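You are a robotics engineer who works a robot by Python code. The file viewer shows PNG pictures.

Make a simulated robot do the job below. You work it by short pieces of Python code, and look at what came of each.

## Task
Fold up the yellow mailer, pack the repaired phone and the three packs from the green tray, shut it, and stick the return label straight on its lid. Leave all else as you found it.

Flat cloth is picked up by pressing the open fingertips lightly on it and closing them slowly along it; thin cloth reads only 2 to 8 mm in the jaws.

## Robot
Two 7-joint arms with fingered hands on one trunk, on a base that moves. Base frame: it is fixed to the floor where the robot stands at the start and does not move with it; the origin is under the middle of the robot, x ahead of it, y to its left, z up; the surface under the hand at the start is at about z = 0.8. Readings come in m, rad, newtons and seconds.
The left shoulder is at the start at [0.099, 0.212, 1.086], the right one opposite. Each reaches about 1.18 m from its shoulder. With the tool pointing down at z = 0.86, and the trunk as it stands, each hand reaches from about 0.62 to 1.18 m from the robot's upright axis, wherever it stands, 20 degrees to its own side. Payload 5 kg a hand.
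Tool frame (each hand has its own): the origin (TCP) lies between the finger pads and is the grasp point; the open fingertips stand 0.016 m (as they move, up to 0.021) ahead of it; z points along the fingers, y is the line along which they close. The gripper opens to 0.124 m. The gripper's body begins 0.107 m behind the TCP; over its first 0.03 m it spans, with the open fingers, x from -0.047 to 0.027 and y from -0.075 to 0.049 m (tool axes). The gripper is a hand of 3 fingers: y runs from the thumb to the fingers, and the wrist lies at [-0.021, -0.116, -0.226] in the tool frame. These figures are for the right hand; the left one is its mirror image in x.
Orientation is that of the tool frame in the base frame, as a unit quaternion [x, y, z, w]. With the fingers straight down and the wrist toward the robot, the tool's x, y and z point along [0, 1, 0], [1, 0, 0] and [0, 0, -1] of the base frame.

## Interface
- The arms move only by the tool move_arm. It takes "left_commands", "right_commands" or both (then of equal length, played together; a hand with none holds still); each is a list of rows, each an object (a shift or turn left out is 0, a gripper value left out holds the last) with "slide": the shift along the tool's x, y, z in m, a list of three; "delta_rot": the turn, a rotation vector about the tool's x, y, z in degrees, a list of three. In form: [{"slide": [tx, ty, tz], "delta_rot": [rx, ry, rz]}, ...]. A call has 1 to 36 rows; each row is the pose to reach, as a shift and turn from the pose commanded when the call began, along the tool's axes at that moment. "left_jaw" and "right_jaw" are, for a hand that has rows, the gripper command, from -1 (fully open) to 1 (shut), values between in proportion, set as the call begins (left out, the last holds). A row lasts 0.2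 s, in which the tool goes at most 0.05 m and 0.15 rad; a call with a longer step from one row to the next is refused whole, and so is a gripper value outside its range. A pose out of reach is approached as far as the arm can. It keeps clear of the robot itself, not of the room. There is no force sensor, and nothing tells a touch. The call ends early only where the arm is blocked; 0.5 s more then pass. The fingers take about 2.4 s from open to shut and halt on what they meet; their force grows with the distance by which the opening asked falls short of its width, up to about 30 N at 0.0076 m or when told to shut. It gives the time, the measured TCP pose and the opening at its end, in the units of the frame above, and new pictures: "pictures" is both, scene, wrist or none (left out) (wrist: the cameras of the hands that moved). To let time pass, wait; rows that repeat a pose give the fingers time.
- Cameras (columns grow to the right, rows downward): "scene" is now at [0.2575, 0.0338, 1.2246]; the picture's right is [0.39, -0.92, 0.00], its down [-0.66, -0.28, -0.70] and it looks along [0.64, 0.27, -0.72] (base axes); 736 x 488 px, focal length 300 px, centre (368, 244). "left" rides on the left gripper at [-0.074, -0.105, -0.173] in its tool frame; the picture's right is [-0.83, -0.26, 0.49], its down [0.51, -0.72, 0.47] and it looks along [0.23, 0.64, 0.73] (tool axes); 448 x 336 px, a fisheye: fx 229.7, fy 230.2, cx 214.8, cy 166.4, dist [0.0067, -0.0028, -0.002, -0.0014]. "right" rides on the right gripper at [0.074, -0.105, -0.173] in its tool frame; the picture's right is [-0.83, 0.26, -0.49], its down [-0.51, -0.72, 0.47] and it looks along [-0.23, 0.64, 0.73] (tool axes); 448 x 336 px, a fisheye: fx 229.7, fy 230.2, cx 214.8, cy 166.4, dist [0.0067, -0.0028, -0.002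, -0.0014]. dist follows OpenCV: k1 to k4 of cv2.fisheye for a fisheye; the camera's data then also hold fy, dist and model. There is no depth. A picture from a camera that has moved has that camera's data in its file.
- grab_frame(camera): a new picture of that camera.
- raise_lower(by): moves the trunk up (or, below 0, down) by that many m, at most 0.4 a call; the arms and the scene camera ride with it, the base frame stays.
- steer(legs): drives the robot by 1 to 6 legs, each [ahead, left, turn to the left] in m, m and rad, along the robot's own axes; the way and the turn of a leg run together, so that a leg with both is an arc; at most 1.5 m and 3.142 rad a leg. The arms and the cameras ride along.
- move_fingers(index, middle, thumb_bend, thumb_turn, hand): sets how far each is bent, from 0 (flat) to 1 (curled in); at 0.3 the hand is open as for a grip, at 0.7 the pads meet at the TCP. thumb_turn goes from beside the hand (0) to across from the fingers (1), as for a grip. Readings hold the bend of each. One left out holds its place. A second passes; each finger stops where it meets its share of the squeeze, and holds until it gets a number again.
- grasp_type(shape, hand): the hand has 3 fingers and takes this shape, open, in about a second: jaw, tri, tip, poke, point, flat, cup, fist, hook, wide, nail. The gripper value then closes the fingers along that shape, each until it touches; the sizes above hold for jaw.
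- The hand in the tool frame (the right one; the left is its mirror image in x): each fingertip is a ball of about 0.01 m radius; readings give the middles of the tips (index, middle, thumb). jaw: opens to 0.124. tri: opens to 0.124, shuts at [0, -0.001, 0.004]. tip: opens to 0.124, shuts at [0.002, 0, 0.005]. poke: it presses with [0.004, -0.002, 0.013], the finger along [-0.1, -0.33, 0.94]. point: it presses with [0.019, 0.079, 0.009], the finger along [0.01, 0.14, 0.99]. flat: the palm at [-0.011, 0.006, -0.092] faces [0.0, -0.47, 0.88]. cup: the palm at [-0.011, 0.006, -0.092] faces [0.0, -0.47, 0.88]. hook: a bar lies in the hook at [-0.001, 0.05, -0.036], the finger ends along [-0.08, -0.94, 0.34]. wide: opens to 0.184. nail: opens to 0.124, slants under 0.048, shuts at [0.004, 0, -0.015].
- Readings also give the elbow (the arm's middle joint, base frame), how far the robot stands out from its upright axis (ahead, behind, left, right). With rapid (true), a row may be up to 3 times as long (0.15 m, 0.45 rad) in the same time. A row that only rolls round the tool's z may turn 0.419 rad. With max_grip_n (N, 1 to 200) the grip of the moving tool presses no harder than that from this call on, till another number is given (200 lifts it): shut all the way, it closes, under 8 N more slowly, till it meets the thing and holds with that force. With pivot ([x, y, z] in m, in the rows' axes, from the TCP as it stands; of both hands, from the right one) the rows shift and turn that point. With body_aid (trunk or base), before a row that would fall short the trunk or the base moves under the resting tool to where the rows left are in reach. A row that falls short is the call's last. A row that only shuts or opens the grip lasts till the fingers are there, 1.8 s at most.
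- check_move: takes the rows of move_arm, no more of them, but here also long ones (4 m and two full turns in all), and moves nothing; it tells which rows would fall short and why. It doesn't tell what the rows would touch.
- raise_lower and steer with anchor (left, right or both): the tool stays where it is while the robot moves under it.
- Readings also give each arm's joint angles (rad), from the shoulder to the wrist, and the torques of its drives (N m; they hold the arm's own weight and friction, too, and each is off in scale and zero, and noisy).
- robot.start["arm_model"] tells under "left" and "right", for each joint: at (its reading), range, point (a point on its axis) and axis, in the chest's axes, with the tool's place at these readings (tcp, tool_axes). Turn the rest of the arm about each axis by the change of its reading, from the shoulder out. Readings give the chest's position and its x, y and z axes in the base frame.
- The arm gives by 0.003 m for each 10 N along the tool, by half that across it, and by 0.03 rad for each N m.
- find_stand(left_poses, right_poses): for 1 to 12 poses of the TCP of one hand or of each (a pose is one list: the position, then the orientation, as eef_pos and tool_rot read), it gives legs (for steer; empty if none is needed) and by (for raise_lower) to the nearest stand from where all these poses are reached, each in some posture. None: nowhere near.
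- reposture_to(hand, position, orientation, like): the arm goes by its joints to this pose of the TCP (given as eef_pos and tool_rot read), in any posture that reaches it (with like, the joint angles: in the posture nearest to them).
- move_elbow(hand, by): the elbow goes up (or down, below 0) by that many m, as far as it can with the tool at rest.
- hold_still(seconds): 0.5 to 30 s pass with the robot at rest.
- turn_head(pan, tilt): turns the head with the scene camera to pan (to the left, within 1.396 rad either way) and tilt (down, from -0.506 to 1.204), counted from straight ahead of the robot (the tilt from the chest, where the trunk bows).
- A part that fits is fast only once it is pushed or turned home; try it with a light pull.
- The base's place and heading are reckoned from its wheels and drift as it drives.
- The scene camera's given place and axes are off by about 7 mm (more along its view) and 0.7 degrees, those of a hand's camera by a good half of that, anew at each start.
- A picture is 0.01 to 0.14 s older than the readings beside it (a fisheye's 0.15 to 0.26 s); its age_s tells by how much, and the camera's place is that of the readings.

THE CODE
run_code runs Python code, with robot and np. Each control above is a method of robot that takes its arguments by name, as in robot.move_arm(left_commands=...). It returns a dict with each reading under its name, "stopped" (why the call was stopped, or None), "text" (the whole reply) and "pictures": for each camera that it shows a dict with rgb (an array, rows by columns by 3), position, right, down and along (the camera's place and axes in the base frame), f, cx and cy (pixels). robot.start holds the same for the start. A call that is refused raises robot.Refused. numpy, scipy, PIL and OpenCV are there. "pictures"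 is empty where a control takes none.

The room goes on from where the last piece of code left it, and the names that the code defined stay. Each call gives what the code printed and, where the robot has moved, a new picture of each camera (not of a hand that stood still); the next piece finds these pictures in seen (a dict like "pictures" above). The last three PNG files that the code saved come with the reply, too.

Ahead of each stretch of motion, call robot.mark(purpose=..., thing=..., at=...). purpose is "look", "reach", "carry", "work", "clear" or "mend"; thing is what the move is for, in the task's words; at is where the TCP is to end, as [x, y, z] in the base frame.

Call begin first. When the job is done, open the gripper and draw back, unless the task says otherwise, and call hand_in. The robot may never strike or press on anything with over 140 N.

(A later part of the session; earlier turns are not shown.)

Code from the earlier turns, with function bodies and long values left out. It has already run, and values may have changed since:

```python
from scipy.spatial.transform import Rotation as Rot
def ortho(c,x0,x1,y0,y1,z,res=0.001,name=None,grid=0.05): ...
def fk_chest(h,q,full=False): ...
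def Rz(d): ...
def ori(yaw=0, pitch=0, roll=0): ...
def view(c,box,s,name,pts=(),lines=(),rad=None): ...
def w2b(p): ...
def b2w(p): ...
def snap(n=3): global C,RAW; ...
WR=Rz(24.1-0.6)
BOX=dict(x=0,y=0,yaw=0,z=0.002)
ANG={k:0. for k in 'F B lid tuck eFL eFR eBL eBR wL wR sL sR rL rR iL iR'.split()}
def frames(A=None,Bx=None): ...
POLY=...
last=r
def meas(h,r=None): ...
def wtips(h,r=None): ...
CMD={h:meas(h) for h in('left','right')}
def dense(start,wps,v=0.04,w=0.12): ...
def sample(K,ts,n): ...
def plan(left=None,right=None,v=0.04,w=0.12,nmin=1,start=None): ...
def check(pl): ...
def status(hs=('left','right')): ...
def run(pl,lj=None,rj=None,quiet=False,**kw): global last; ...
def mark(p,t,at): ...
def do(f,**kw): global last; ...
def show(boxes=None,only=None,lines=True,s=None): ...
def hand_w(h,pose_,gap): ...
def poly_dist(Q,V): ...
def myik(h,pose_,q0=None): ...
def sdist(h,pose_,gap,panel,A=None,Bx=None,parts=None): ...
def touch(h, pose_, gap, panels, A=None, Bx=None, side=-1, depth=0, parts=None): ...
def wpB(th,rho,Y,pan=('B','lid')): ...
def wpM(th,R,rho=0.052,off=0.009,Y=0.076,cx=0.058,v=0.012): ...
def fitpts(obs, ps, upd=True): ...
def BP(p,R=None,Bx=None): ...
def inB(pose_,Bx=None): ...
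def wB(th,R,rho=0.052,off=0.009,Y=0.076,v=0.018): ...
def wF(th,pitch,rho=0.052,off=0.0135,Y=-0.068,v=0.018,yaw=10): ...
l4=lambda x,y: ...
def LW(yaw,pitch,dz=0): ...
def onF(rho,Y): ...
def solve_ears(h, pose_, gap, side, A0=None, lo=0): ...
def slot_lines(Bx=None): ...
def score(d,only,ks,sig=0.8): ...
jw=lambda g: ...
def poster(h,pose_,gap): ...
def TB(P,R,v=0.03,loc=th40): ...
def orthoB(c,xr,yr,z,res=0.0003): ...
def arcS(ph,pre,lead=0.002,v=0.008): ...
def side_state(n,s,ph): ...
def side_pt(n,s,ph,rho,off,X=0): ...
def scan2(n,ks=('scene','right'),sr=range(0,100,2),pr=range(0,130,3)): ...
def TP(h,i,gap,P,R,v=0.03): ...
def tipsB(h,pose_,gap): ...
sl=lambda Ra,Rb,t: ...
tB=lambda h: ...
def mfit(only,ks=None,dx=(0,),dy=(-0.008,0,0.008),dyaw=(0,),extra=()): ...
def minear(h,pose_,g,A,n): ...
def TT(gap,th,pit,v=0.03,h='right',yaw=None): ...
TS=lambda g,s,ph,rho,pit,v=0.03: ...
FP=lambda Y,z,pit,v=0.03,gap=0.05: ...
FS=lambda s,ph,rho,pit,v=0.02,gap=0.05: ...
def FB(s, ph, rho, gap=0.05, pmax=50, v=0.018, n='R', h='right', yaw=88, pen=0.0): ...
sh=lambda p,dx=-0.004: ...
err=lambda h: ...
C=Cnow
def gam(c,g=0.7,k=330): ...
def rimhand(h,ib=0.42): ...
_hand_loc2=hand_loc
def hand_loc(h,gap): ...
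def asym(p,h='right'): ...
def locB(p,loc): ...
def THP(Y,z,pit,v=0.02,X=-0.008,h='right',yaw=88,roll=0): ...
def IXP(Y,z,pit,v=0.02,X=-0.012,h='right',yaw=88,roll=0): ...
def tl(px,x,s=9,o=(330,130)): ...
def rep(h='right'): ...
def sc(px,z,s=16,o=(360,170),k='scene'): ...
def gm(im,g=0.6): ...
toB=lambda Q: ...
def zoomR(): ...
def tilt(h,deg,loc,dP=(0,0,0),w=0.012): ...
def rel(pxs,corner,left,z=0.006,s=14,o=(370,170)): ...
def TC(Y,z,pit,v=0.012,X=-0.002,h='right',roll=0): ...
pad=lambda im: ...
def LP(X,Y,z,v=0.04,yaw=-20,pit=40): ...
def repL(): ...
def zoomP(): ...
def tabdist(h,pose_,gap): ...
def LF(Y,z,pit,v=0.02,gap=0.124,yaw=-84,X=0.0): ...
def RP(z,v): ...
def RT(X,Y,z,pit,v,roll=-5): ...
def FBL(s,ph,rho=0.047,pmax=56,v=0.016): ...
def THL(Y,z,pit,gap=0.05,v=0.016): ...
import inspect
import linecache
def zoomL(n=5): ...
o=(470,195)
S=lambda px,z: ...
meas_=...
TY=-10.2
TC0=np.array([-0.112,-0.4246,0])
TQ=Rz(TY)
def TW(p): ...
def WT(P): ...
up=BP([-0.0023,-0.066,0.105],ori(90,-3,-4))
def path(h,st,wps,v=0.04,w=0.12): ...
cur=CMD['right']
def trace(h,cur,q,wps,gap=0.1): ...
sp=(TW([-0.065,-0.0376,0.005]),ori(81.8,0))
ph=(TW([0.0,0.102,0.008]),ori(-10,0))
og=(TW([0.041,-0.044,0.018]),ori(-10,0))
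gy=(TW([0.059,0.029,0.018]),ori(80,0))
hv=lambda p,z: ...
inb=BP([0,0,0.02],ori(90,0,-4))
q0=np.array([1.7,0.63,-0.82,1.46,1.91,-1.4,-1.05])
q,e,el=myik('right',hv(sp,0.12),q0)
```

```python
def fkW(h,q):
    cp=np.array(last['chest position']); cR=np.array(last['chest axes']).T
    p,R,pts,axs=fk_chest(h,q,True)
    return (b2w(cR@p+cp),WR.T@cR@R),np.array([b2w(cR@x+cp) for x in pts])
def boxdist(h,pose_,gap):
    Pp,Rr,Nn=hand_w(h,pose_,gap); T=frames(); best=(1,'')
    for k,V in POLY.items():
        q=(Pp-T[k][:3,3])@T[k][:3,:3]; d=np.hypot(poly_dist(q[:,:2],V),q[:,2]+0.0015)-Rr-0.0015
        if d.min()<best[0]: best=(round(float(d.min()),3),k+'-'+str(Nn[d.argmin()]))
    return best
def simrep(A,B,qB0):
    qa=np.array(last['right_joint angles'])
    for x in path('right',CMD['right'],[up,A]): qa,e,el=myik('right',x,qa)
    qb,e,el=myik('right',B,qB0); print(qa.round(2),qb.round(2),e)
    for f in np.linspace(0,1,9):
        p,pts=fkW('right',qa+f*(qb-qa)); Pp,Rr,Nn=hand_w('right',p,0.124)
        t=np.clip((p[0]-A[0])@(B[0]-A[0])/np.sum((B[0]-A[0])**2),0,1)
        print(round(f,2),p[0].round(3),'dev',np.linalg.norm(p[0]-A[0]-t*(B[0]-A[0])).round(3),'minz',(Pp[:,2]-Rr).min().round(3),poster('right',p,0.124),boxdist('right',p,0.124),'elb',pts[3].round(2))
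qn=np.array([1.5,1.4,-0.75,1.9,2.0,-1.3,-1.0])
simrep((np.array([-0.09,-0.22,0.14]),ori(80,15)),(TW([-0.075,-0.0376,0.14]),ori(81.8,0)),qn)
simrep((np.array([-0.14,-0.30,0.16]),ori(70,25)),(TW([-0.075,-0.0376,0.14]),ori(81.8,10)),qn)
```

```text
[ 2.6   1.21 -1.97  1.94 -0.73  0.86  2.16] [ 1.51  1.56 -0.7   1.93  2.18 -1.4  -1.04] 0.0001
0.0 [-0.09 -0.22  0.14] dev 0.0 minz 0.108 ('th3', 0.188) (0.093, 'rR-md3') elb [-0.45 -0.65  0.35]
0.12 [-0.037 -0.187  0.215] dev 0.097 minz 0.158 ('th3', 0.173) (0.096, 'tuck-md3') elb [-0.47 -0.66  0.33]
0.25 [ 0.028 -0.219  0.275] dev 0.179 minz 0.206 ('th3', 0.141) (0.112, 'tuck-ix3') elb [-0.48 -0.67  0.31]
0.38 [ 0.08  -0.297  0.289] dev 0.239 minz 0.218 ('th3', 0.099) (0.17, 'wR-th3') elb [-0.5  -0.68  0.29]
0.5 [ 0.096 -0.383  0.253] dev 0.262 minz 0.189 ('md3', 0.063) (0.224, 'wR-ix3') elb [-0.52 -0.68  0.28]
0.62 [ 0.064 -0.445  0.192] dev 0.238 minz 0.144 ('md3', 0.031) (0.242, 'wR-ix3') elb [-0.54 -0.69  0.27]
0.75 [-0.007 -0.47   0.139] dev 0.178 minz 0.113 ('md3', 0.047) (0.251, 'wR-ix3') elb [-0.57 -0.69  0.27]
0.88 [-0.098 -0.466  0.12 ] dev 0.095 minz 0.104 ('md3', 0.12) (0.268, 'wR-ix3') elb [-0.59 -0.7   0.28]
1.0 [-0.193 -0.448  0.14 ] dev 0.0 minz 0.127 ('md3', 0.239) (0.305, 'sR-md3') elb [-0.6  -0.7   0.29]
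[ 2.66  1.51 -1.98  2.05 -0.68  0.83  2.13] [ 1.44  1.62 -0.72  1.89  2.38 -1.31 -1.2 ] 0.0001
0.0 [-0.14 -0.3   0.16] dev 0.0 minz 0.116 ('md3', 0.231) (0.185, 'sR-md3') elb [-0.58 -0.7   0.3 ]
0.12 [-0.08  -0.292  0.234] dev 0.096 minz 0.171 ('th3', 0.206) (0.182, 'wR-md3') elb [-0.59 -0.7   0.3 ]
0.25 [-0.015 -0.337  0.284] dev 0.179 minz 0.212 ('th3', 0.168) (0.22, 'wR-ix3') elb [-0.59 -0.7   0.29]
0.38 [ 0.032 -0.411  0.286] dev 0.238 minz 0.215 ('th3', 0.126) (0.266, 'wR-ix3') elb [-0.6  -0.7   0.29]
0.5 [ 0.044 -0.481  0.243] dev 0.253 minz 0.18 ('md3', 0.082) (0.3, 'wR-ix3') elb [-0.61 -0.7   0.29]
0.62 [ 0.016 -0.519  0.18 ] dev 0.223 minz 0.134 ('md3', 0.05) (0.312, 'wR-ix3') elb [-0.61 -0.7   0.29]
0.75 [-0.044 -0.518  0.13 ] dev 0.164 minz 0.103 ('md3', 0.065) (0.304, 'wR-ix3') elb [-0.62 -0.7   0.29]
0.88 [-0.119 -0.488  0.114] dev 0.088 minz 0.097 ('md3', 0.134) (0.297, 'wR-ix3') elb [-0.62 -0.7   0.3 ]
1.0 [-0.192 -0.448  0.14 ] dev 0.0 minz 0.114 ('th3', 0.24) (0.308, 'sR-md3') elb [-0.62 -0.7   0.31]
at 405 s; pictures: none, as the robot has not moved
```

```python
upL=TC(0.1045,0.105,-1,h='left',roll=-3)[:2]
inbL=BP([0,0,0.02],ori(-90,0,3))
qL=np.array(last['left_joint angles'])
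fr=(np.array([-0.1,-0.1,0.12]),ori(-60,0))
spL=(TW([-0.065,-0.0376,0.005]),ori(-98,0)); gyL=(gy[0],ori(-100,0))
lab=(np.array([-0.222,-0.63,0.0775]),ori(-11,75)); labB=BP([-0.04,0,0.1],ori(0,60))
print('LEFT'); trace('left',CMD['left'],qL,[upL,fr,hv(spL,0.1),spL,hv(inbL,0.11),BP([0,0,0.03],ori(-90,-20,3)),hv(inbL,0.11),fr,hv(ph,0.1),ph,hv(ph,0.1),fr,hv(inbL,0.11),inbL,hv(inbL,0.11),fr,hv(og,0.1),og,hv(og,.1),hv(gyL,0.1),gyL,hv(gyL,0.1),lab,labB])
print('RIGHT flipped'); trace('right',CMD['right'],np.array(last['right_joint angles']),[up,(np.array([-0.2,-0.4,0.15]),ori(60,30)),(np.array([-0.27,-0.6,0.1]),ori(10,70)),lab,hv(lab,0.13),labB])
print('RIGHT normal'); trace('right',hv(sp,0.12),qn,[(np.array([-0.27,-0.6,0.1]),ori(10,70)),lab,hv(lab,0.13),labB]);
```

```text
LEFT
[0.047 0.106 0.105] [ 1.88  0.6  -0.94  1.46  1.74 -1.56 -0.95] 0 [-0.26  0.45  0.18] poster 0.316
[-0.1  -0.1   0.12] [ 1.89  0.49 -1.08  2.01  1.23 -1.38  0.34] 0.0001 [-0.24  0.41  0.17] poster 0.205
[-0.183 -0.45   0.1  ] [ 1.96 -0.2  -1.23  1.42  1.38 -1.28 -0.19] 0.0001 [-0.2   0.08  0.19] poster 0.181
[-0.183 -0.45   0.005] [ 1.85 -0.18 -1.31  1.41  1.31 -1.19 -0.24] 0 [-0.22  0.09  0.14] poster 0.157
[0.033 0.002 0.11 ] [ 1.91  0.49 -1.02  1.49  1.71 -1.48 -0.82] 0 [-0.24  0.41  0.18] poster 0.125
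[0.033 0.002 0.03 ] [ 1.96  0.42 -1.22  1.49  1.49 -1.55 -0.75] 0 [-0.22  0.37  0.19] poster 0.201
[0.033 0.002 0.11 ] [ 1.91  0.49 -1.02  1.49  1.72 -1.47 -0.82] 0 [-0.24  0.41  0.18] poster 0.211
[-0.1  -0.1   0.12] [ 1.93  0.51 -1.13  2.01  1.25 -1.34  0.35] 0.0001 [-0.24  0.41  0.19] poster 0.203
[-0.094 -0.324  0.1  ] [ 2.01 -0.06 -1.32  1.69  0.75 -1.76  1.36] 0 [-0.19  0.14  0.21] poster 0.114
[-0.094 -0.324  0.008] [ 1.92 -0.04 -1.42  1.69  0.66 -1.67  1.4 ] 0 [-0.2   0.15  0.16] poster 0.068
[-0.094 -0.324  0.1  ] [ 2.01 -0.06 -1.32  1.69  0.75 -1.76  1.36] 0 [-0.19  0.14  0.21] poster 0.083
[-0.1  -0.1   0.12] [ 1.94  0.51 -1.15  2.01  1.26 -1.33  0.36] 0.0001 [-0.24  0.42  0.19] poster 0.119
[0.033 0.002 0.11 ] [ 1.94  0.51 -1.07  1.49  1.75 -1.44 -0.82] 0.0001 [-0.24  0.41  0.2 ] poster 0.203
[0.033 0.002 0.02 ] [ 1.84  0.52 -1.11  1.5   1.69 -1.36 -0.89] 0 [-0.25  0.42  0.15] poster 0.212
[0.033 0.002 0.11 ] [ 1.94  0.5  -1.07  1.49  1.75 -1.44 -0.82] 0 [-0.24  0.41  0.19] poster 0.217
[-0.1  -0.1   0.12] [ 1.98  0.53 -1.18  2.01  1.28 -1.29  0.37] 0.0001 [-0.24  0.42  0.21] poster 0.203
[-0.079 -0.475  0.1  ] [ 2.11 -0.37 -1.39  1.24  0.78 -1.61  1.33] 0.0001 [-0.22  0.    0.25] poster 0.078
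[-0.079 -0.475  0.018] [ 2.01 -0.36 -1.48  1.24  0.72 -1.54  1.37] 0 [-0.23  0.01  0.21] poster 0.037
[-0.079 -0.475  0.1  ] [ 2.11 -0.37 -1.39  1.24  0.78 -1.61  1.33] 0.0001 [-0.22  0.    0.25] poster 0.05
[-0.049 -0.407  0.1  ] [ 2.02 -0.18 -1.2   1.11  1.56 -1.29 -0.55] 0.0001 [-0.2   0.09  0.22] poster 0.072
[-0.049 -0.407  0.018] [ 1.93 -0.17 -1.25  1.11  1.51 -1.22 -0.59] 0 [-0.2   0.1   0.17] poster 0.059
[-0.049 -0.407  0.1  ] [ 2.02 -0.18 -1.2   1.11  1.56 -1.29 -0.55] 0 [-0.2   0.09  0.22] poster 0.072
[-0.222 -0.63   0.078] [ 1.21 -0.37 -1.52  1.42 -1.34 -1.23  1.35] 0.1115 [-0.35  0.   -0.02] poster 0.104
[-0.007  0.008  0.1  ] [ 1.43  0.69 -1.18  2.26 -0.58 -1.19  1.36] 0.0813 [-0.37  0.49  0.03] poster 0.163
RIGHT flipped
[ 0.02  -0.063  0.105] [ 2.63  0.67 -2.07  1.69 -0.94  0.78  2.45] 0 [-0.28 -0.49  0.44] poster 0.161
[-0.2  -0.4   0.15] [ 2.77  1.84 -2.03  2.1  -0.74  0.91  2.14] 0.0001 [-0.72 -0.69  0.22] poster 0.159
[-0.27 -0.6   0.1 ] [ 2.86  2.54 -2.2   2.12 -0.09  0.47  1.2 ] 0.0002 [-0.93 -0.52  0.04] poster 0.256
[-0.222 -0.63   0.078] [ 2.94  2.52 -2.4   2.16  1.13  0.33 -0.24] 0.0002 [-0.91 -0.52  0.02] poster 0.195
[-0.222 -0.63   0.13 ] [ 2.94  2.5  -2.31  2.22  1.36  0.23 -0.41] 0.0002 [-0.9  -0.53  0.02] poster 0.209
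[-0.007  0.008  0.1  ] [ 2.12  0.45 -1.92  2.17  2.83  1.95 -1.33] 0.0148 [-0.21 -0.39  0.24] poster 0.173
RIGHT normal
[-0.27 -0.6   0.1 ] [ 2.91  2.54 -2.18  2.11  2.83 -0.47 -1.72] 0.0149 [-0.92 -0.52  0.03] poster 0.221
[-0.222 -0.63   0.078] [ 2.94  2.54 -2.25  2.22  2.83 -0.01 -1.86] 0.0586 [-0.91 -0.52  0.02] poster 0.195
[-0.222 -0.63   0.13 ] [ 2.91  2.48 -2.31  2.22  1.39  0.26 -0.43] 0.0001 [-0.91 -0.54  0.03] poster 0.209
[-0.007  0.008  0.1  ] [ 2.12  0.45 -1.92  2.17  2.83  1.95 -1.33] 0.0148 [-0.21 -0.39  0.24] poster 0.173
at 405 s; pictures: none, as the robot has not moved
```

```python
for A,B in [((np.array([-0.19,-0.27,0.14]),ori(70,40)),(TW([-0.10,-0.0376,0.13]),ori(81.8,15))),
            ((np.array([-0.17,-0.25,0.15]),ori(65,50)),(TW([-0.11,-0.02,0.13]),ori(78,25))),
            ((np.array([-0.20,-0.27,0.15]),ori(75,30)),(TW([-0.13,-0.0,0.13]),ori(78,25)))]:
    simrep(A,B,np.array([1.9,1.5,-1.2,1.9,2.0,-1.0,-1.0]))
print(robot.reposture_to.__doc__)
```

```text
[ 2.43  1.64 -1.91  2.18 -0.34  0.67  1.73] [ 1.88  1.67 -1.21  1.93  2.47 -1.26 -1.28] 0.0
0.0 [-0.19 -0.27  0.14] dev 0.0 minz 0.081 ('th3', 0.259) (0.19, 'sR-md3') elb [-0.64 -0.7   0.28]
0.12 [-0.113 -0.301  0.192] dev 0.097 minz 0.124 ('th3', 0.213) (0.193, 'wR-md3') elb [-0.64 -0.7   0.28]
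0.25 [-0.049 -0.364  0.212] dev 0.172 minz 0.143 ('th3', 0.164) (0.204, 'wR-ix3') elb [-0.65 -0.7   0.28]
0.38 [-0.014 -0.435  0.196] dev 0.209 minz 0.131 ('md3', 0.119) (0.243, 'wR-ix3') elb [-0.65 -0.7   0.29]
0.5 [-0.016 -0.49   0.156] dev 0.208 minz 0.103 ('md3', 0.077) (0.284, 'wR-ix3') elb [-0.65 -0.7   0.29]
0.62 [-0.049 -0.514  0.112] dev 0.183 minz 0.076 ('md3', 0.066) (0.307, 'wR-ix3') elb [-0.65 -0.7   0.29]
0.75 [-0.102 -0.507  0.087] dev 0.138 minz 0.064 ('md3', 0.095) (0.31, 'wR-ix3') elb [-0.65 -0.7   0.3 ]
0.88 [-0.161 -0.478  0.092] dev 0.076 minz 0.071 ('md3', 0.165) (0.313, 'wR-md3') elb [-0.65 -0.7   0.3 ]
1.0 [-0.217 -0.444  0.13 ] dev 0.0 minz 0.098 ('th3', 0.253) (0.314, 'sR-md3') elb [-0.65 -0.7   0.3 ]
[ 2.21  1.62 -1.78  2.2   0.05  0.54  1.35] [ 1.85  1.73 -1.27  1.96  2.66 -1.14 -1.4 ] 0.0
0.0 [-0.17 -0.25  0.15] dev 0.0 minz 0.082 ('th3', 0.248) (0.186, 'sR-md3') elb [-0.63 -0.7   0.28]
0.12 [-0.1   -0.301  0.17 ] dev 0.085 minz 0.1 ('th3', 0.195) (0.177, 'wR-md3') elb [-0.64 -0.7   0.28]
0.25 [-0.053 -0.366  0.162] dev 0.148 minz 0.095 ('md3', 0.148) (0.187, 'wR-ix3') elb [-0.65 -0.7   0.29]
0.38 [-0.037 -0.427  0.133] dev 0.179 minz 0.074 ('md3', 0.099) (0.227, 'wR-ix3') elb [-0.65 -0.7   0.29]
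0.5 [-0.052 -0.468  0.097] dev 0.18 minz 0.049 ('md3', 0.075) (0.266, 'wR-ix3') elb [-0.66 -0.7   0.29]
0.62 [-0.088 -0.483  0.069] dev 0.16 minz 0.034 ('md3', 0.081) (0.288, 'wR-ix3') elb [-0.66 -0.7   0.3 ]
0.75 [-0.135 -0.474  0.062] dev 0.122 minz 0.034 ('md3', 0.121) (0.299, 'wR-ix3') elb [-0.67 -0.7   0.3 ]
0.88 [-0.183 -0.451  0.082] dev 0.068 minz 0.051 ('md3', 0.188) (0.3, 'sR-ix3') elb [-0.68 -0.7   0.31]
1.0 [-0.224 -0.425  0.13 ] dev 0.0 minz 0.086 ('th3', 0.26) (0.307, 'sR-md3') elb [-0.68 -0.7   0.31]
[ 2.6   1.6  -1.96  2.18 -0.59  0.81  2.01] [ 1.86  1.76 -1.28  2.04  2.66 -1.09 -1.38] 0.0
0.0 [-0.2  -0.27  0.15] dev 0.0 minz 0.101 ('th3', 0.274) (0.192, 'sR-md3') elb [-0.62 -0.7   0.28]
0.12 [-0.143 -0.269  0.216] dev 0.087 minz 0.15 ('th3', 0.251) (0.216, 'wR-md3') elb [-0.63 -0.7   0.28]
0.25 [-0.08  -0.314  0.253] dev 0.164 minz 0.18 ('th3', 0.21) (0.22, 'wR-ix3') elb [-0.64 -0.7   0.28]
0.38 [-0.035 -0.383  0.243] dev 0.216 minz 0.172 ('th3', 0.166) (0.232, 'wR-ix3') elb [-0.65 -0.7   0.28]
0.5 [-0.025 -0.445  0.195] dev 0.226 minz 0.132 ('md3', 0.122) (0.254, 'wR-ix3') elb [-0.66 -0.7   0.29]
0.62 [-0.055 -0.476  0.134] dev 0.199 minz 0.087 ('md3', 0.096) (0.273, 'wR-ix3') elb [-0.67 -0.7   0.29]
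0.75 [-0.113 -0.47   0.093] dev 0.149 minz 0.06 ('md3', 0.119) (0.283, 'wR-ix3') elb [-0.68 -0.7   0.3 ]
0.88 [-0.18 -0.44  0.09] dev 0.082 minz 0.059 ('md3', 0.189) (0.289, 'sR-ix3') elb [-0.69 -0.7   0.31]
1.0 [-0.24  -0.402  0.13 ] dev 0.0 minz 0.086 ('th3', 0.277) (0.296, 'sR-md3') elb [-0.69 -0.7   0.32]
None
at 405 s; pictures: none, as the robot has not moved
```

```python
A=(np.array([-0.20,-0.27,0.16]),ori(72,35))
wr2=[(*BP([-0.0023,-0.066,0.03],ori(90,-3,-4)),0.015),(*BP([-0.0023,-0.066,0.10],ori(90,-3,-4)),0.03),(*BP([-0.03,-0.10,0.13],ori(87,2,-4)),0.04),(*A,0.045)]
plR=plan(right=wr2,w=0.13); n=len(plR['right'])
Pl,Rl=CMD['left']
plL=plan(left=[(Pl+[0,0,0.012],Rl,0.012),(Pl+[0,0,0.092],Rl,0.025)])['left']; plL=plL+[plL[-1]]*(n-len(plL))
for p in plR['right']: print(p[0].round(3),boxdist('right',p,0.088),end=' | ')
mark('reach','screen protector pack',TW([-0.065,-0.0376,0.005]))
run({'left':plL,'right':plR['right']})
snap(5); print(mfit(['base','B','F','lid','tuck','wR','wL','sR','sL'],extra=('F','B'))); show(only=['base','B','F','lid','tuck','wR','wL','sR','sL','rL','rR'],boxes={'scene':(260,150,420,260),'left':(130,100,300,280)})
```

```text
[ 0.02  -0.063  0.025] (-0.002, 'sR-th3') | [ 0.02  -0.063  0.05 ] (-0.002, 'sR-th3') | [ 0.02  -0.063  0.079] (0.0, 'sR-th3') | [ 0.014 -0.069  0.106] (0.025, 'rR-th3') | [-0.011 -0.09   0.128] (0.051, 'F-ix3') | [-0.042 -0.12   0.135] (0.056, 'F-ix3') | [-0.073 -0.15   0.14 ] (0.066, 'rR-md3') | [-0.105 -0.18   0.145] (0.089, 'sR-md3') | [-0.137 -0.21   0.15 ] (0.124, 'sR-md3') | [-0.168 -0.24   0.155] (0.164, 'sR-md3') | [-0.2  -0.27  0.16] (0.206, 'sR-md3') | left tcp [0.0463 0.1025 0.1126] err mm [-1.1 -3.   2.1] rot err deg [0.  0.1 0.1] gap 0.0264 bend [0.61, 0.62, 0.61, 1.0]
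   tips [[0.0356, 0.0816, 0.1067], [0.059, 0.078, 0.1088], [0.0496, 0.1247, 0.1104]] q [ 1.9   0.6  -0.95  1.47  1.75 -1.57 -0.93] tau [34.28, 4.88, 18.35, 7.05, 1.21, 0.66, 0.4] elbow [-0.26  0.46  0.18]
right tcp [-0.1983 -0.2695  0.1615] err mm [1.7 0.5 1.5] rot err deg [ 0.1 -0.1  0. ] gap 0.0935 bend [0.41, 0.41, 0.39, 0.99]
   tips [[-0.1916, -0.2211, 0.1889], [-0.1687, -0.2291, 0.189], [-0.2117, -0.3112, 0.1262]] q [ 2.51  1.64 -1.87  2.2  -0.51  0.74  1.95] tau [16.6, -8.23, 16.37, -0.38, 1.41, -0.56, 0.05] elbow [-0.64 -0.7   0.27]
[(1113.3, {'x': 0.0331, 'y': 0.0053, 'yaw': -9.5727, 'F': 89.2406, 'B': 89.6207}), (1111.5, {'x': 0.0333, 'y': 0.0057, 'yaw': -9.5875, 'F': 90.3148, 'B': 89.9491}), (1105.0, {'x': 0.0336, 'y': 0.0055, 'yaw': -9.3407, 'F': 89.2262, 'B': 90.0717})]
at 408 s; pictures: scene, right, left, a.png, b.png, c.png
```

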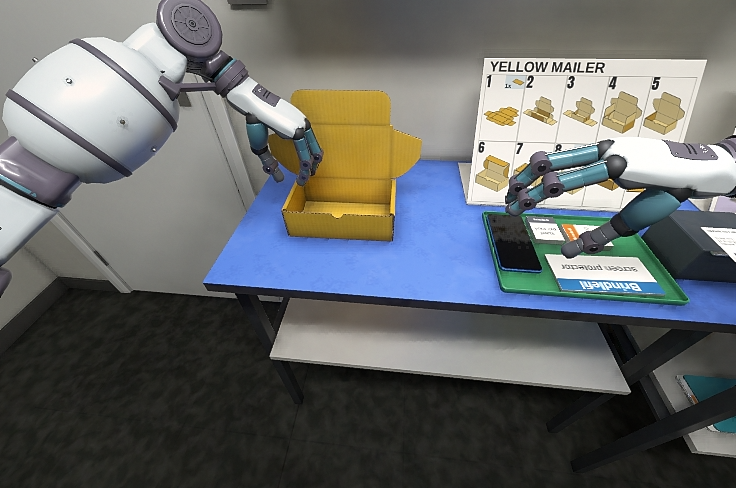

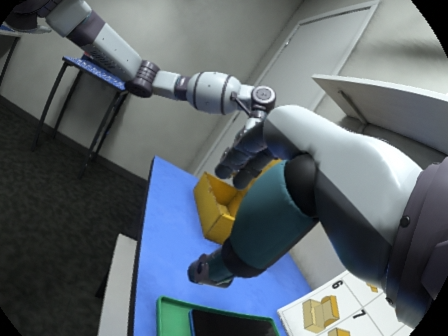

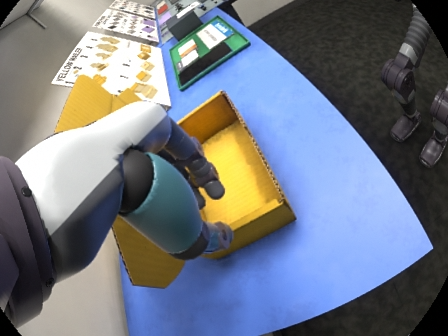

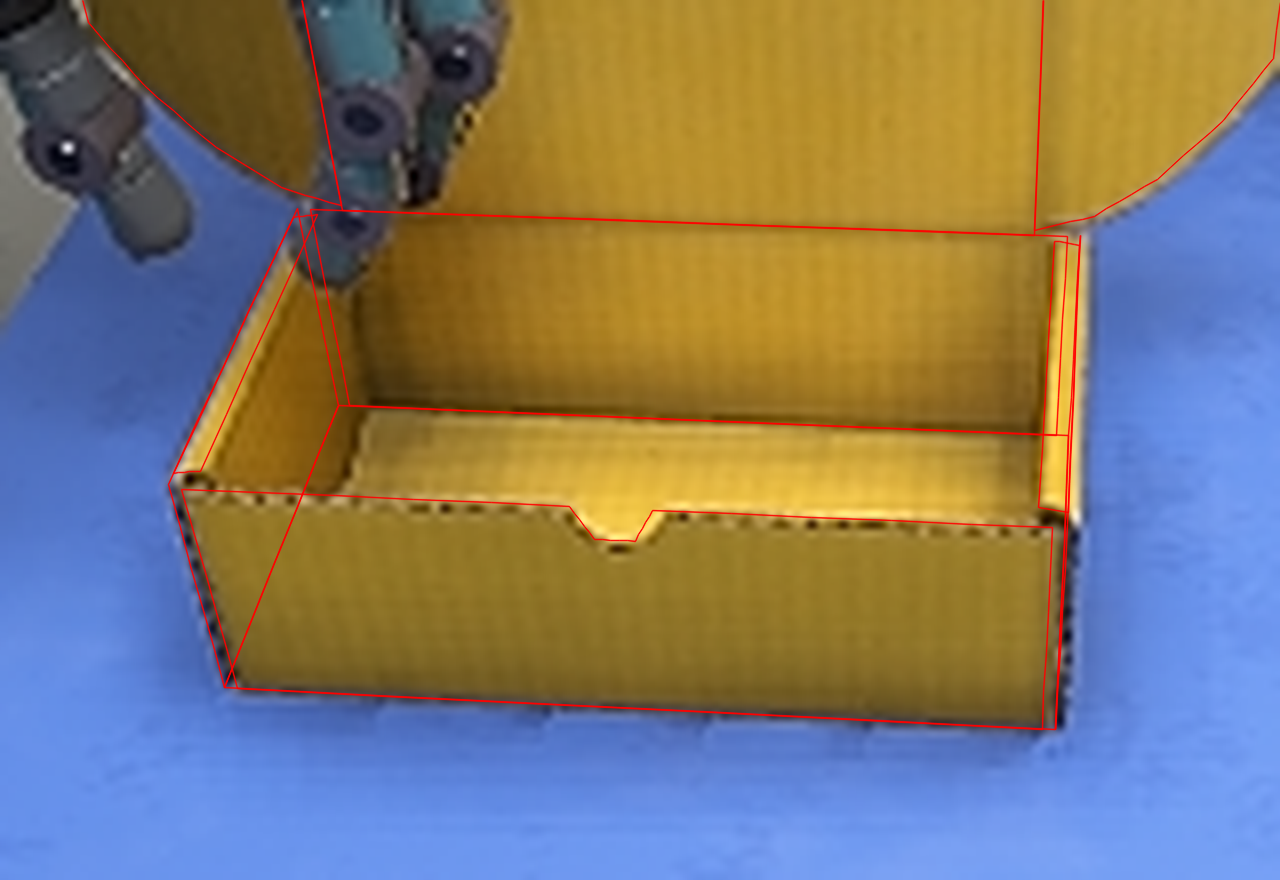

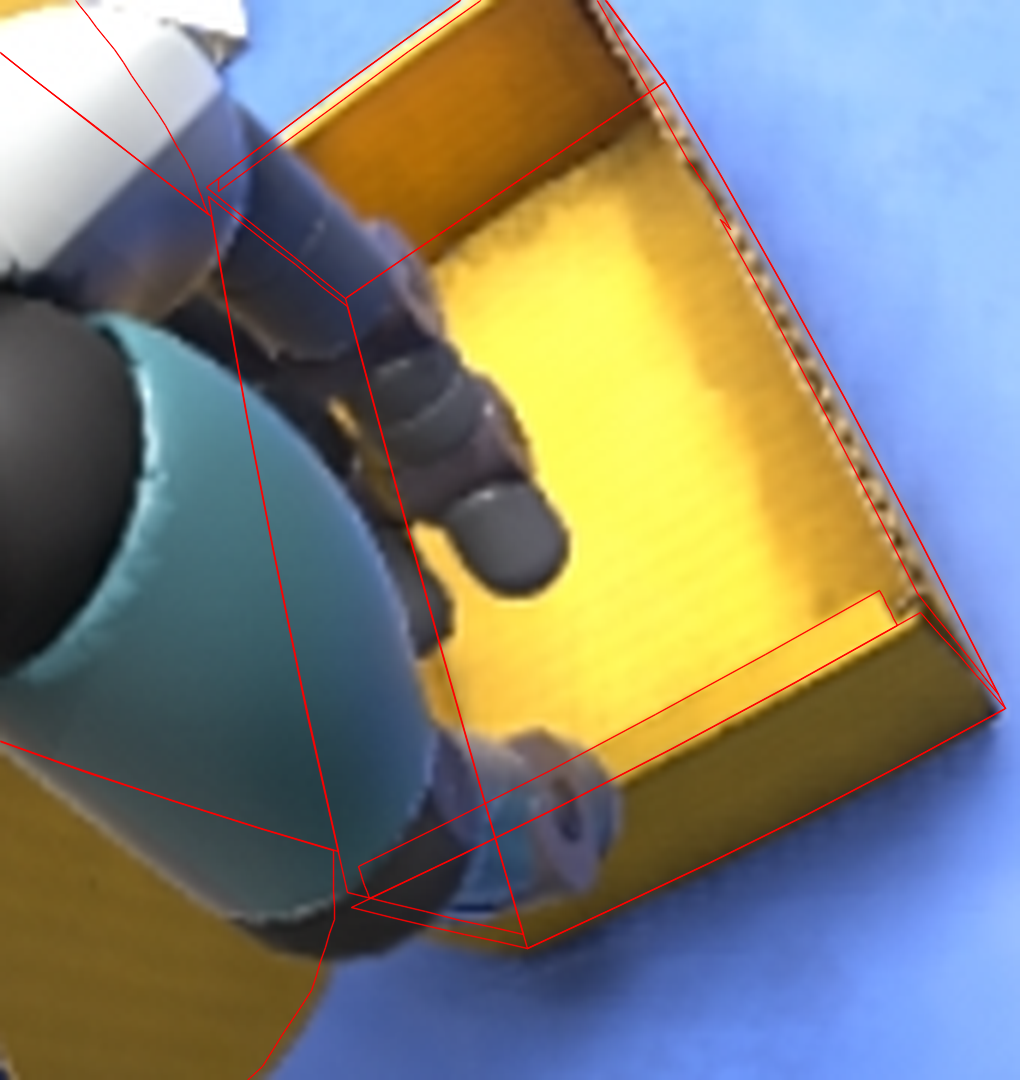

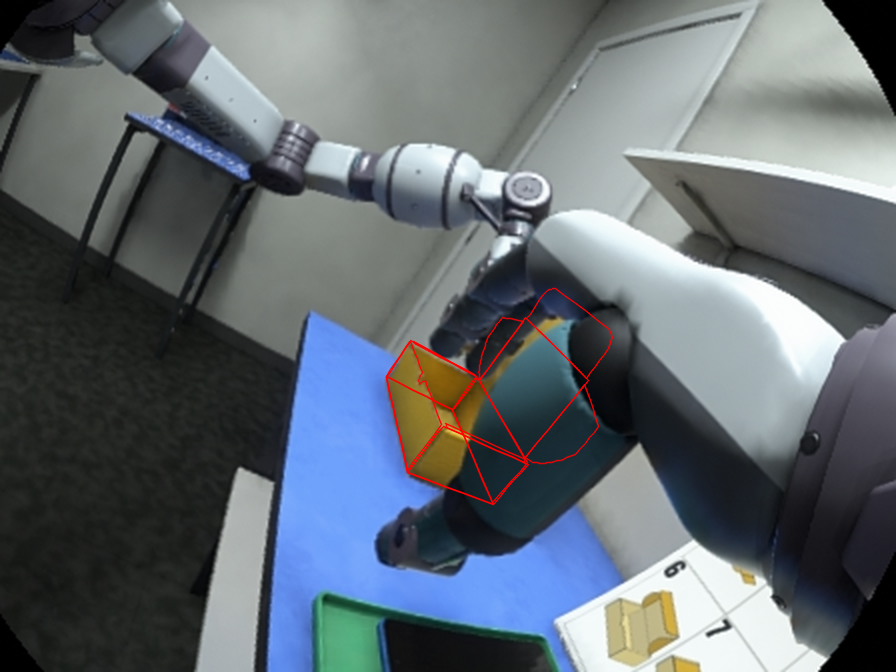

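```python
BOX.update(x=0.033,y=0.0035,yaw=-9.4); ANG.update(F=90,B=89.5)
B_=(TW([-0.10,-0.03,0.16]),ori(82,12))
qa=np.array(last['right_joint angles']); qb,e,el=myik('right',B_,np.array([1.9,1.6,-1.2,1.95,2.3,-1.2,-1.2])); print(qb.round(2),e,el)
for f in np.linspace(0,1,9):
    p,pts=fkW('right',qa+f*(qb-qa)); Pp,Rr,Nn=hand_w('right',p,0.092)
    print(round(f,2),p[0].round(3),'minz',(Pp[:,2]-Rr).min().round(3),poster('right',p,0.092))
def repo(h,pose_,like):
    global last
    last=robot.reposture_to(hand=h,position=w2b(pose_[0]).tolist(),orientation=Rot.from_matrix(WR@pose_[1]).as_quat().tolist(),like=[float(x) for x in like])
    CMD[h]=pose_[:2]; print(last['stopped']); status([h])
try:
    repo('right',B_,qb)
except robot.Refused as ex: print('refused',ex)
```

```text
[ 1.94  1.65 -1.16  1.95  2.42 -1.32 -1.17] 0.0001 [-0.64 -0.7   0.3 ]
0.0 [-0.2   -0.271  0.161] minz 0.114 ('th3', 0.281)
0.12 [-0.127 -0.285  0.231] minz 0.174 ('th3', 0.248)
0.25 [-0.059 -0.34   0.271] minz 0.211 ('th3', 0.202)
0.38 [-0.012 -0.412  0.267] minz 0.208 ('th3', 0.158)
0.5 [-0.002 -0.473  0.227] minz 0.176 ('md3', 0.113)
0.62 [-0.028 -0.503  0.175] minz 0.136 ('md3', 0.091)
0.75 [-0.081 -0.498  0.136] minz 0.111 ('md3', 0.111)
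0.88 [-0.148 -0.47   0.13 ] minz 0.11 ('md3', 0.176)
1.0 [-0.216 -0.436  0.16 ] minz 0.133 ('th3', 0.271)
None
right tcp [-0.2151 -0.4374  0.1609] err mm [ 0.6 -1.   0.9] rot err deg [-0.1 -0.1  0.1] gap 0.0936 bend [0.41, 0.41, 0.39, 0.99]
   tips [[-0.2161, -0.3818, 0.1672], [-0.1921, -0.3856, 0.1674], [-0.2225, -0.491, 0.1457]] q [ 2.01  1.65 -1.24  1.95  2.41 -1.32 -1.17] tau [15.73, 7.96, 17.34, -1.02, 1.47, 0.45, -0.04] elbow [-0.64 -0.7   0.3 ]
at 414 s; pictures: scene, right
```

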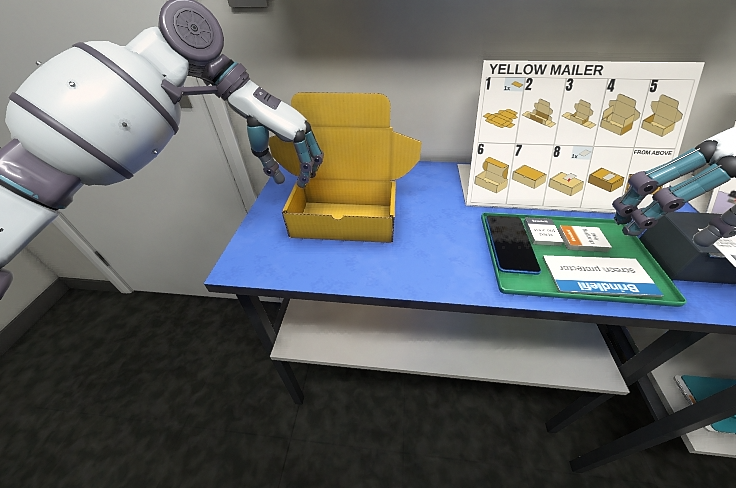

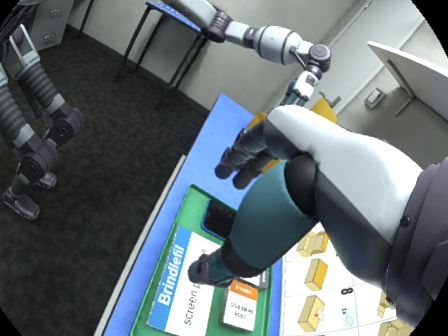

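```python
Rsp=ori(81.8,0)
hov=(TW([-0.072,-0.0385,0.055]),Rsp)
waitL=BP([-0.012,0.235,0.125],ori(-88,0,3))
pl=plan(left=[waitL],right=[hov],v=0.016,w=0.08); print(len(pl['right']))
for p in pl['left'][::2]: print(boxdist('left',p,0.026),end=' ')
run(pl,rj=jw(0.178),max_grip_n=200); do('hold_still',seconds=0.5)
P,R=meas('right'); print(((wtips('right')-P)@R).round(4).tolist(), [WT(t).round(4).tolist() for t in wtips('right')],last['right_finger_gap'])
snap(6)
def rect(c,L,W_,yaw,z):
    Q=Rz(yaw); V=[np.r_[c[:2],z]+Q@[a*L/2,b*W_/2,0] for a,b in((1,1),(1,-1),(-1,-1),(-1,1))]; return [(V[i],V[(i+1)%4]) for i in range(4)]
IT={'sp':dict(c=np.array([-0.1691,-0.4525]),L=0.083,W_=0.169,yaw=-8.1,z=0.010),'ph':dict(c=np.array([-0.0719,-0.3278]),L=0.1565,W_=0.075,yaw=-10,z=0.012),
'or':dict(c=np.array([-0.0791,-0.4754]),L=0.058,W_=0.077,yaw=-10.4,z=0.0178),'gy':dict(c=np.array([-0.0491,-0.4063]),L=0.071,W_=0.0545,yaw=-10,z=0.0152),'tr':dict(c=TC0[:2],L=0.211,W_=0.298,yaw=-10.2,z=0.014)}
def ilines(ks=None): return [l for k in (ks or IT) for l in rect(**IT[k])]
view(C['right'],(60,60,340,336),4,'a.png',lines=ilines(),pts=wtips('right'),rad=0.01)
view(C['scene'],(470,150,736,320),6,'b.png',lines=ilines(),pts=wtips('right'),rad=0.01)
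```

```text
9
(0.024, 'rL-ix3') (0.03, 'rL-ix3') (0.041, 'wL-md1') (0.043, 'wL-md1') (0.05, 'wL-md2') left tcp [0.0598 0.2349 0.1244] err mm [ 0.2 -2.4 -0.6] rot err deg [ 0.  -0.1  0.1] gap 0.0264 bend [0.61, 0.62, 0.61, 1.0]
   tips [[0.0497, 0.2136, 0.1189], [0.0732, 0.2107, 0.1211], [0.0625, 0.2572, 0.1218]] q [ 1.88  0.74 -0.89  1.38  1.81 -1.65 -1.1 ] tau [33.11, 7.97, 18.6, 8.76, 1.27, 0.49, 0.44] elbow [-0.3   0.51  0.19]
right tcp [-0.191  -0.4507  0.0546] err mm [-1.3 -0.9 -0.4] rot err deg [0.  0.1 0.1] gap 0.1772 bend [0.16, 0.18, 0.0, 1.0]
   tips [[-0.1866, -0.3523, 0.0704], [-0.1614, -0.355, 0.0699], [-0.2045, -0.5499, 0.0717]] q [ 1.89  1.58 -1.28  1.94  2.15 -1.25 -1.15] tau [19.05, 11.35, 17.52, 0.29, 1.33, 0.44, -0.05] elbow [-0.61 -0.7   0.29]
[[0.0096, 0.098, -0.0158], [-0.0158, 0.0989, -0.0153], [-0.0006, -0.1002, -0.0171]] [[-0.0863, 0.058, 0.0704], [-0.0609, 0.0598, 0.0699], [-0.0688, -0.1397, 0.0717]] 0.1772
at 417 s; pictures: scene, right, left, a.png, b.png
```

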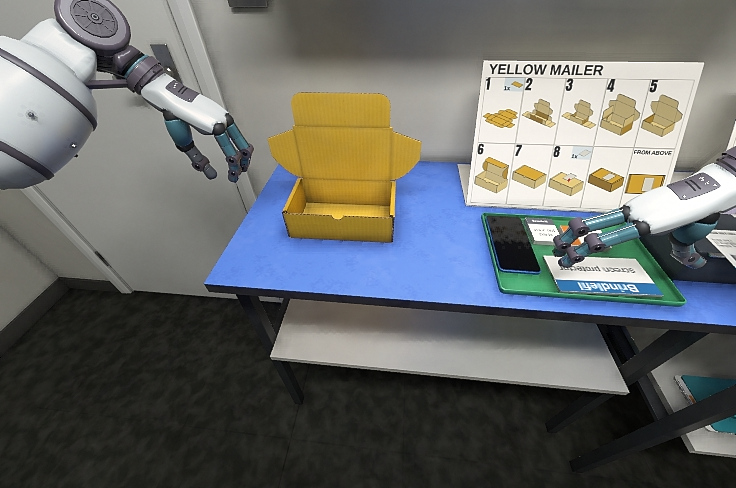

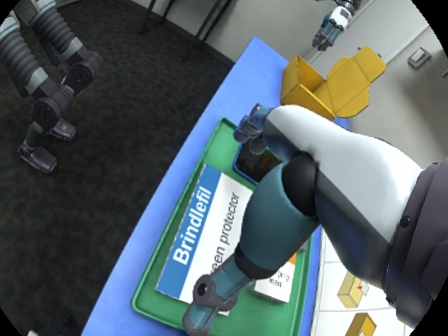

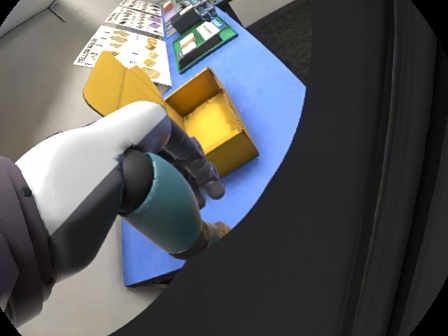

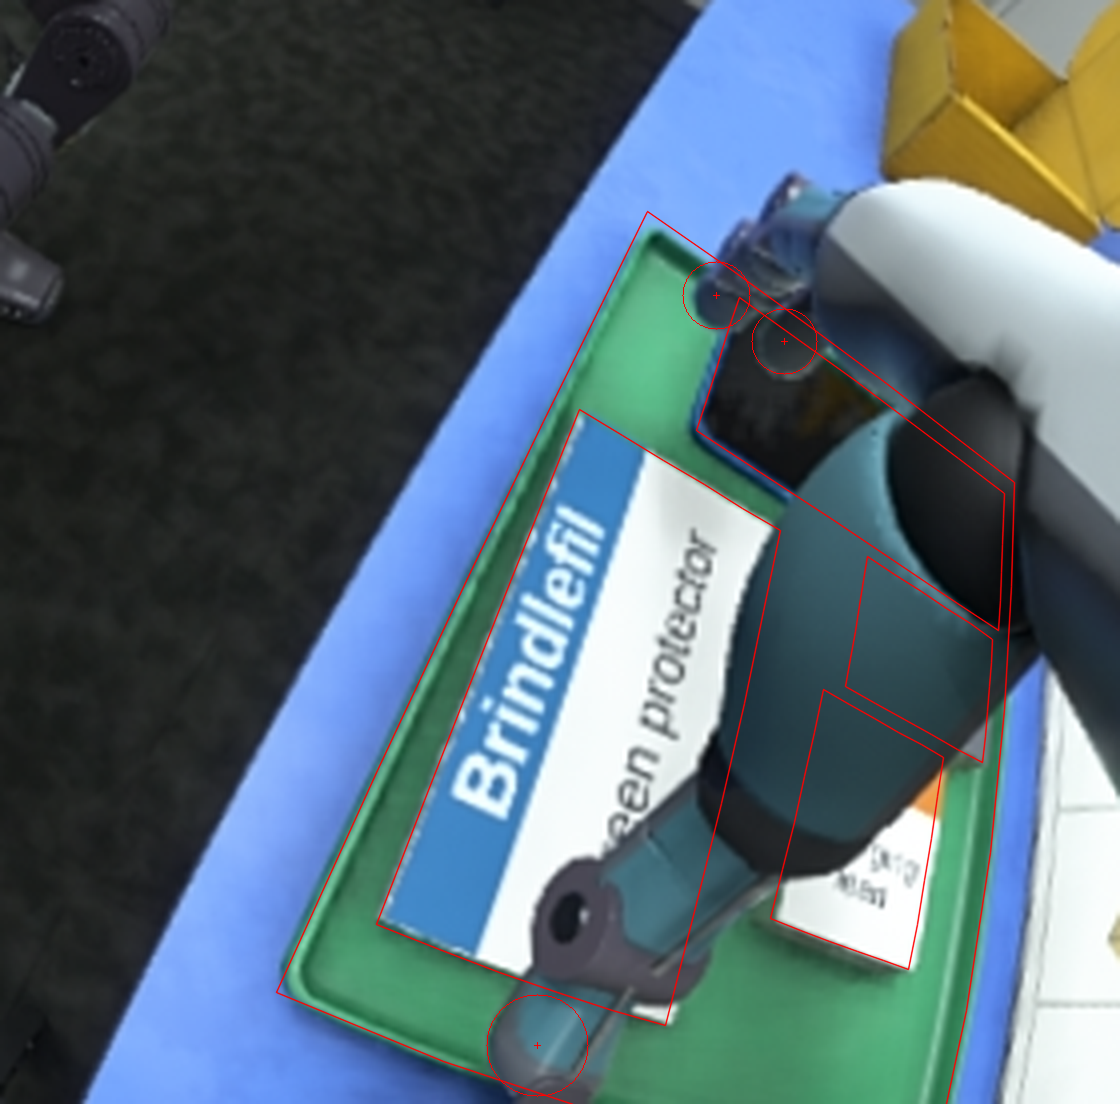

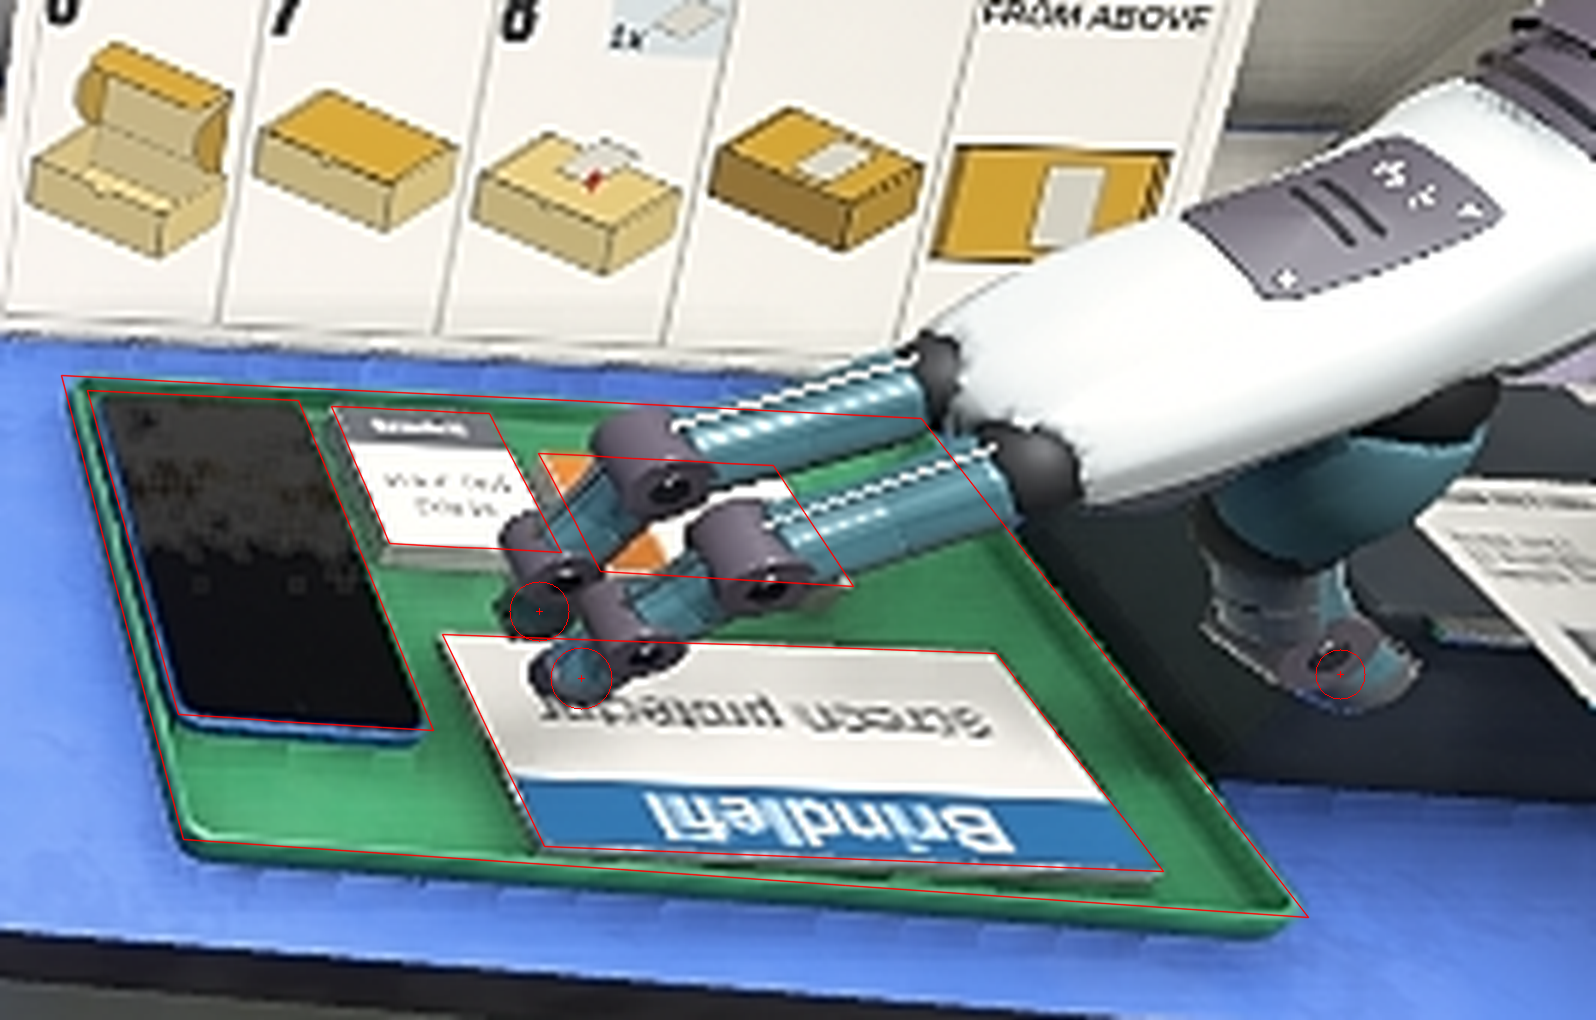

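```python
view(C['right'],(120,250,250,336),10,'a.png')
view(C['right'],(185,100,285,200),10,'b.png')
view(C['scene'],(630,220,730,315),11,'c.png')
```

```text
at 417 s; pictures: a.png, b.png, c.png
```

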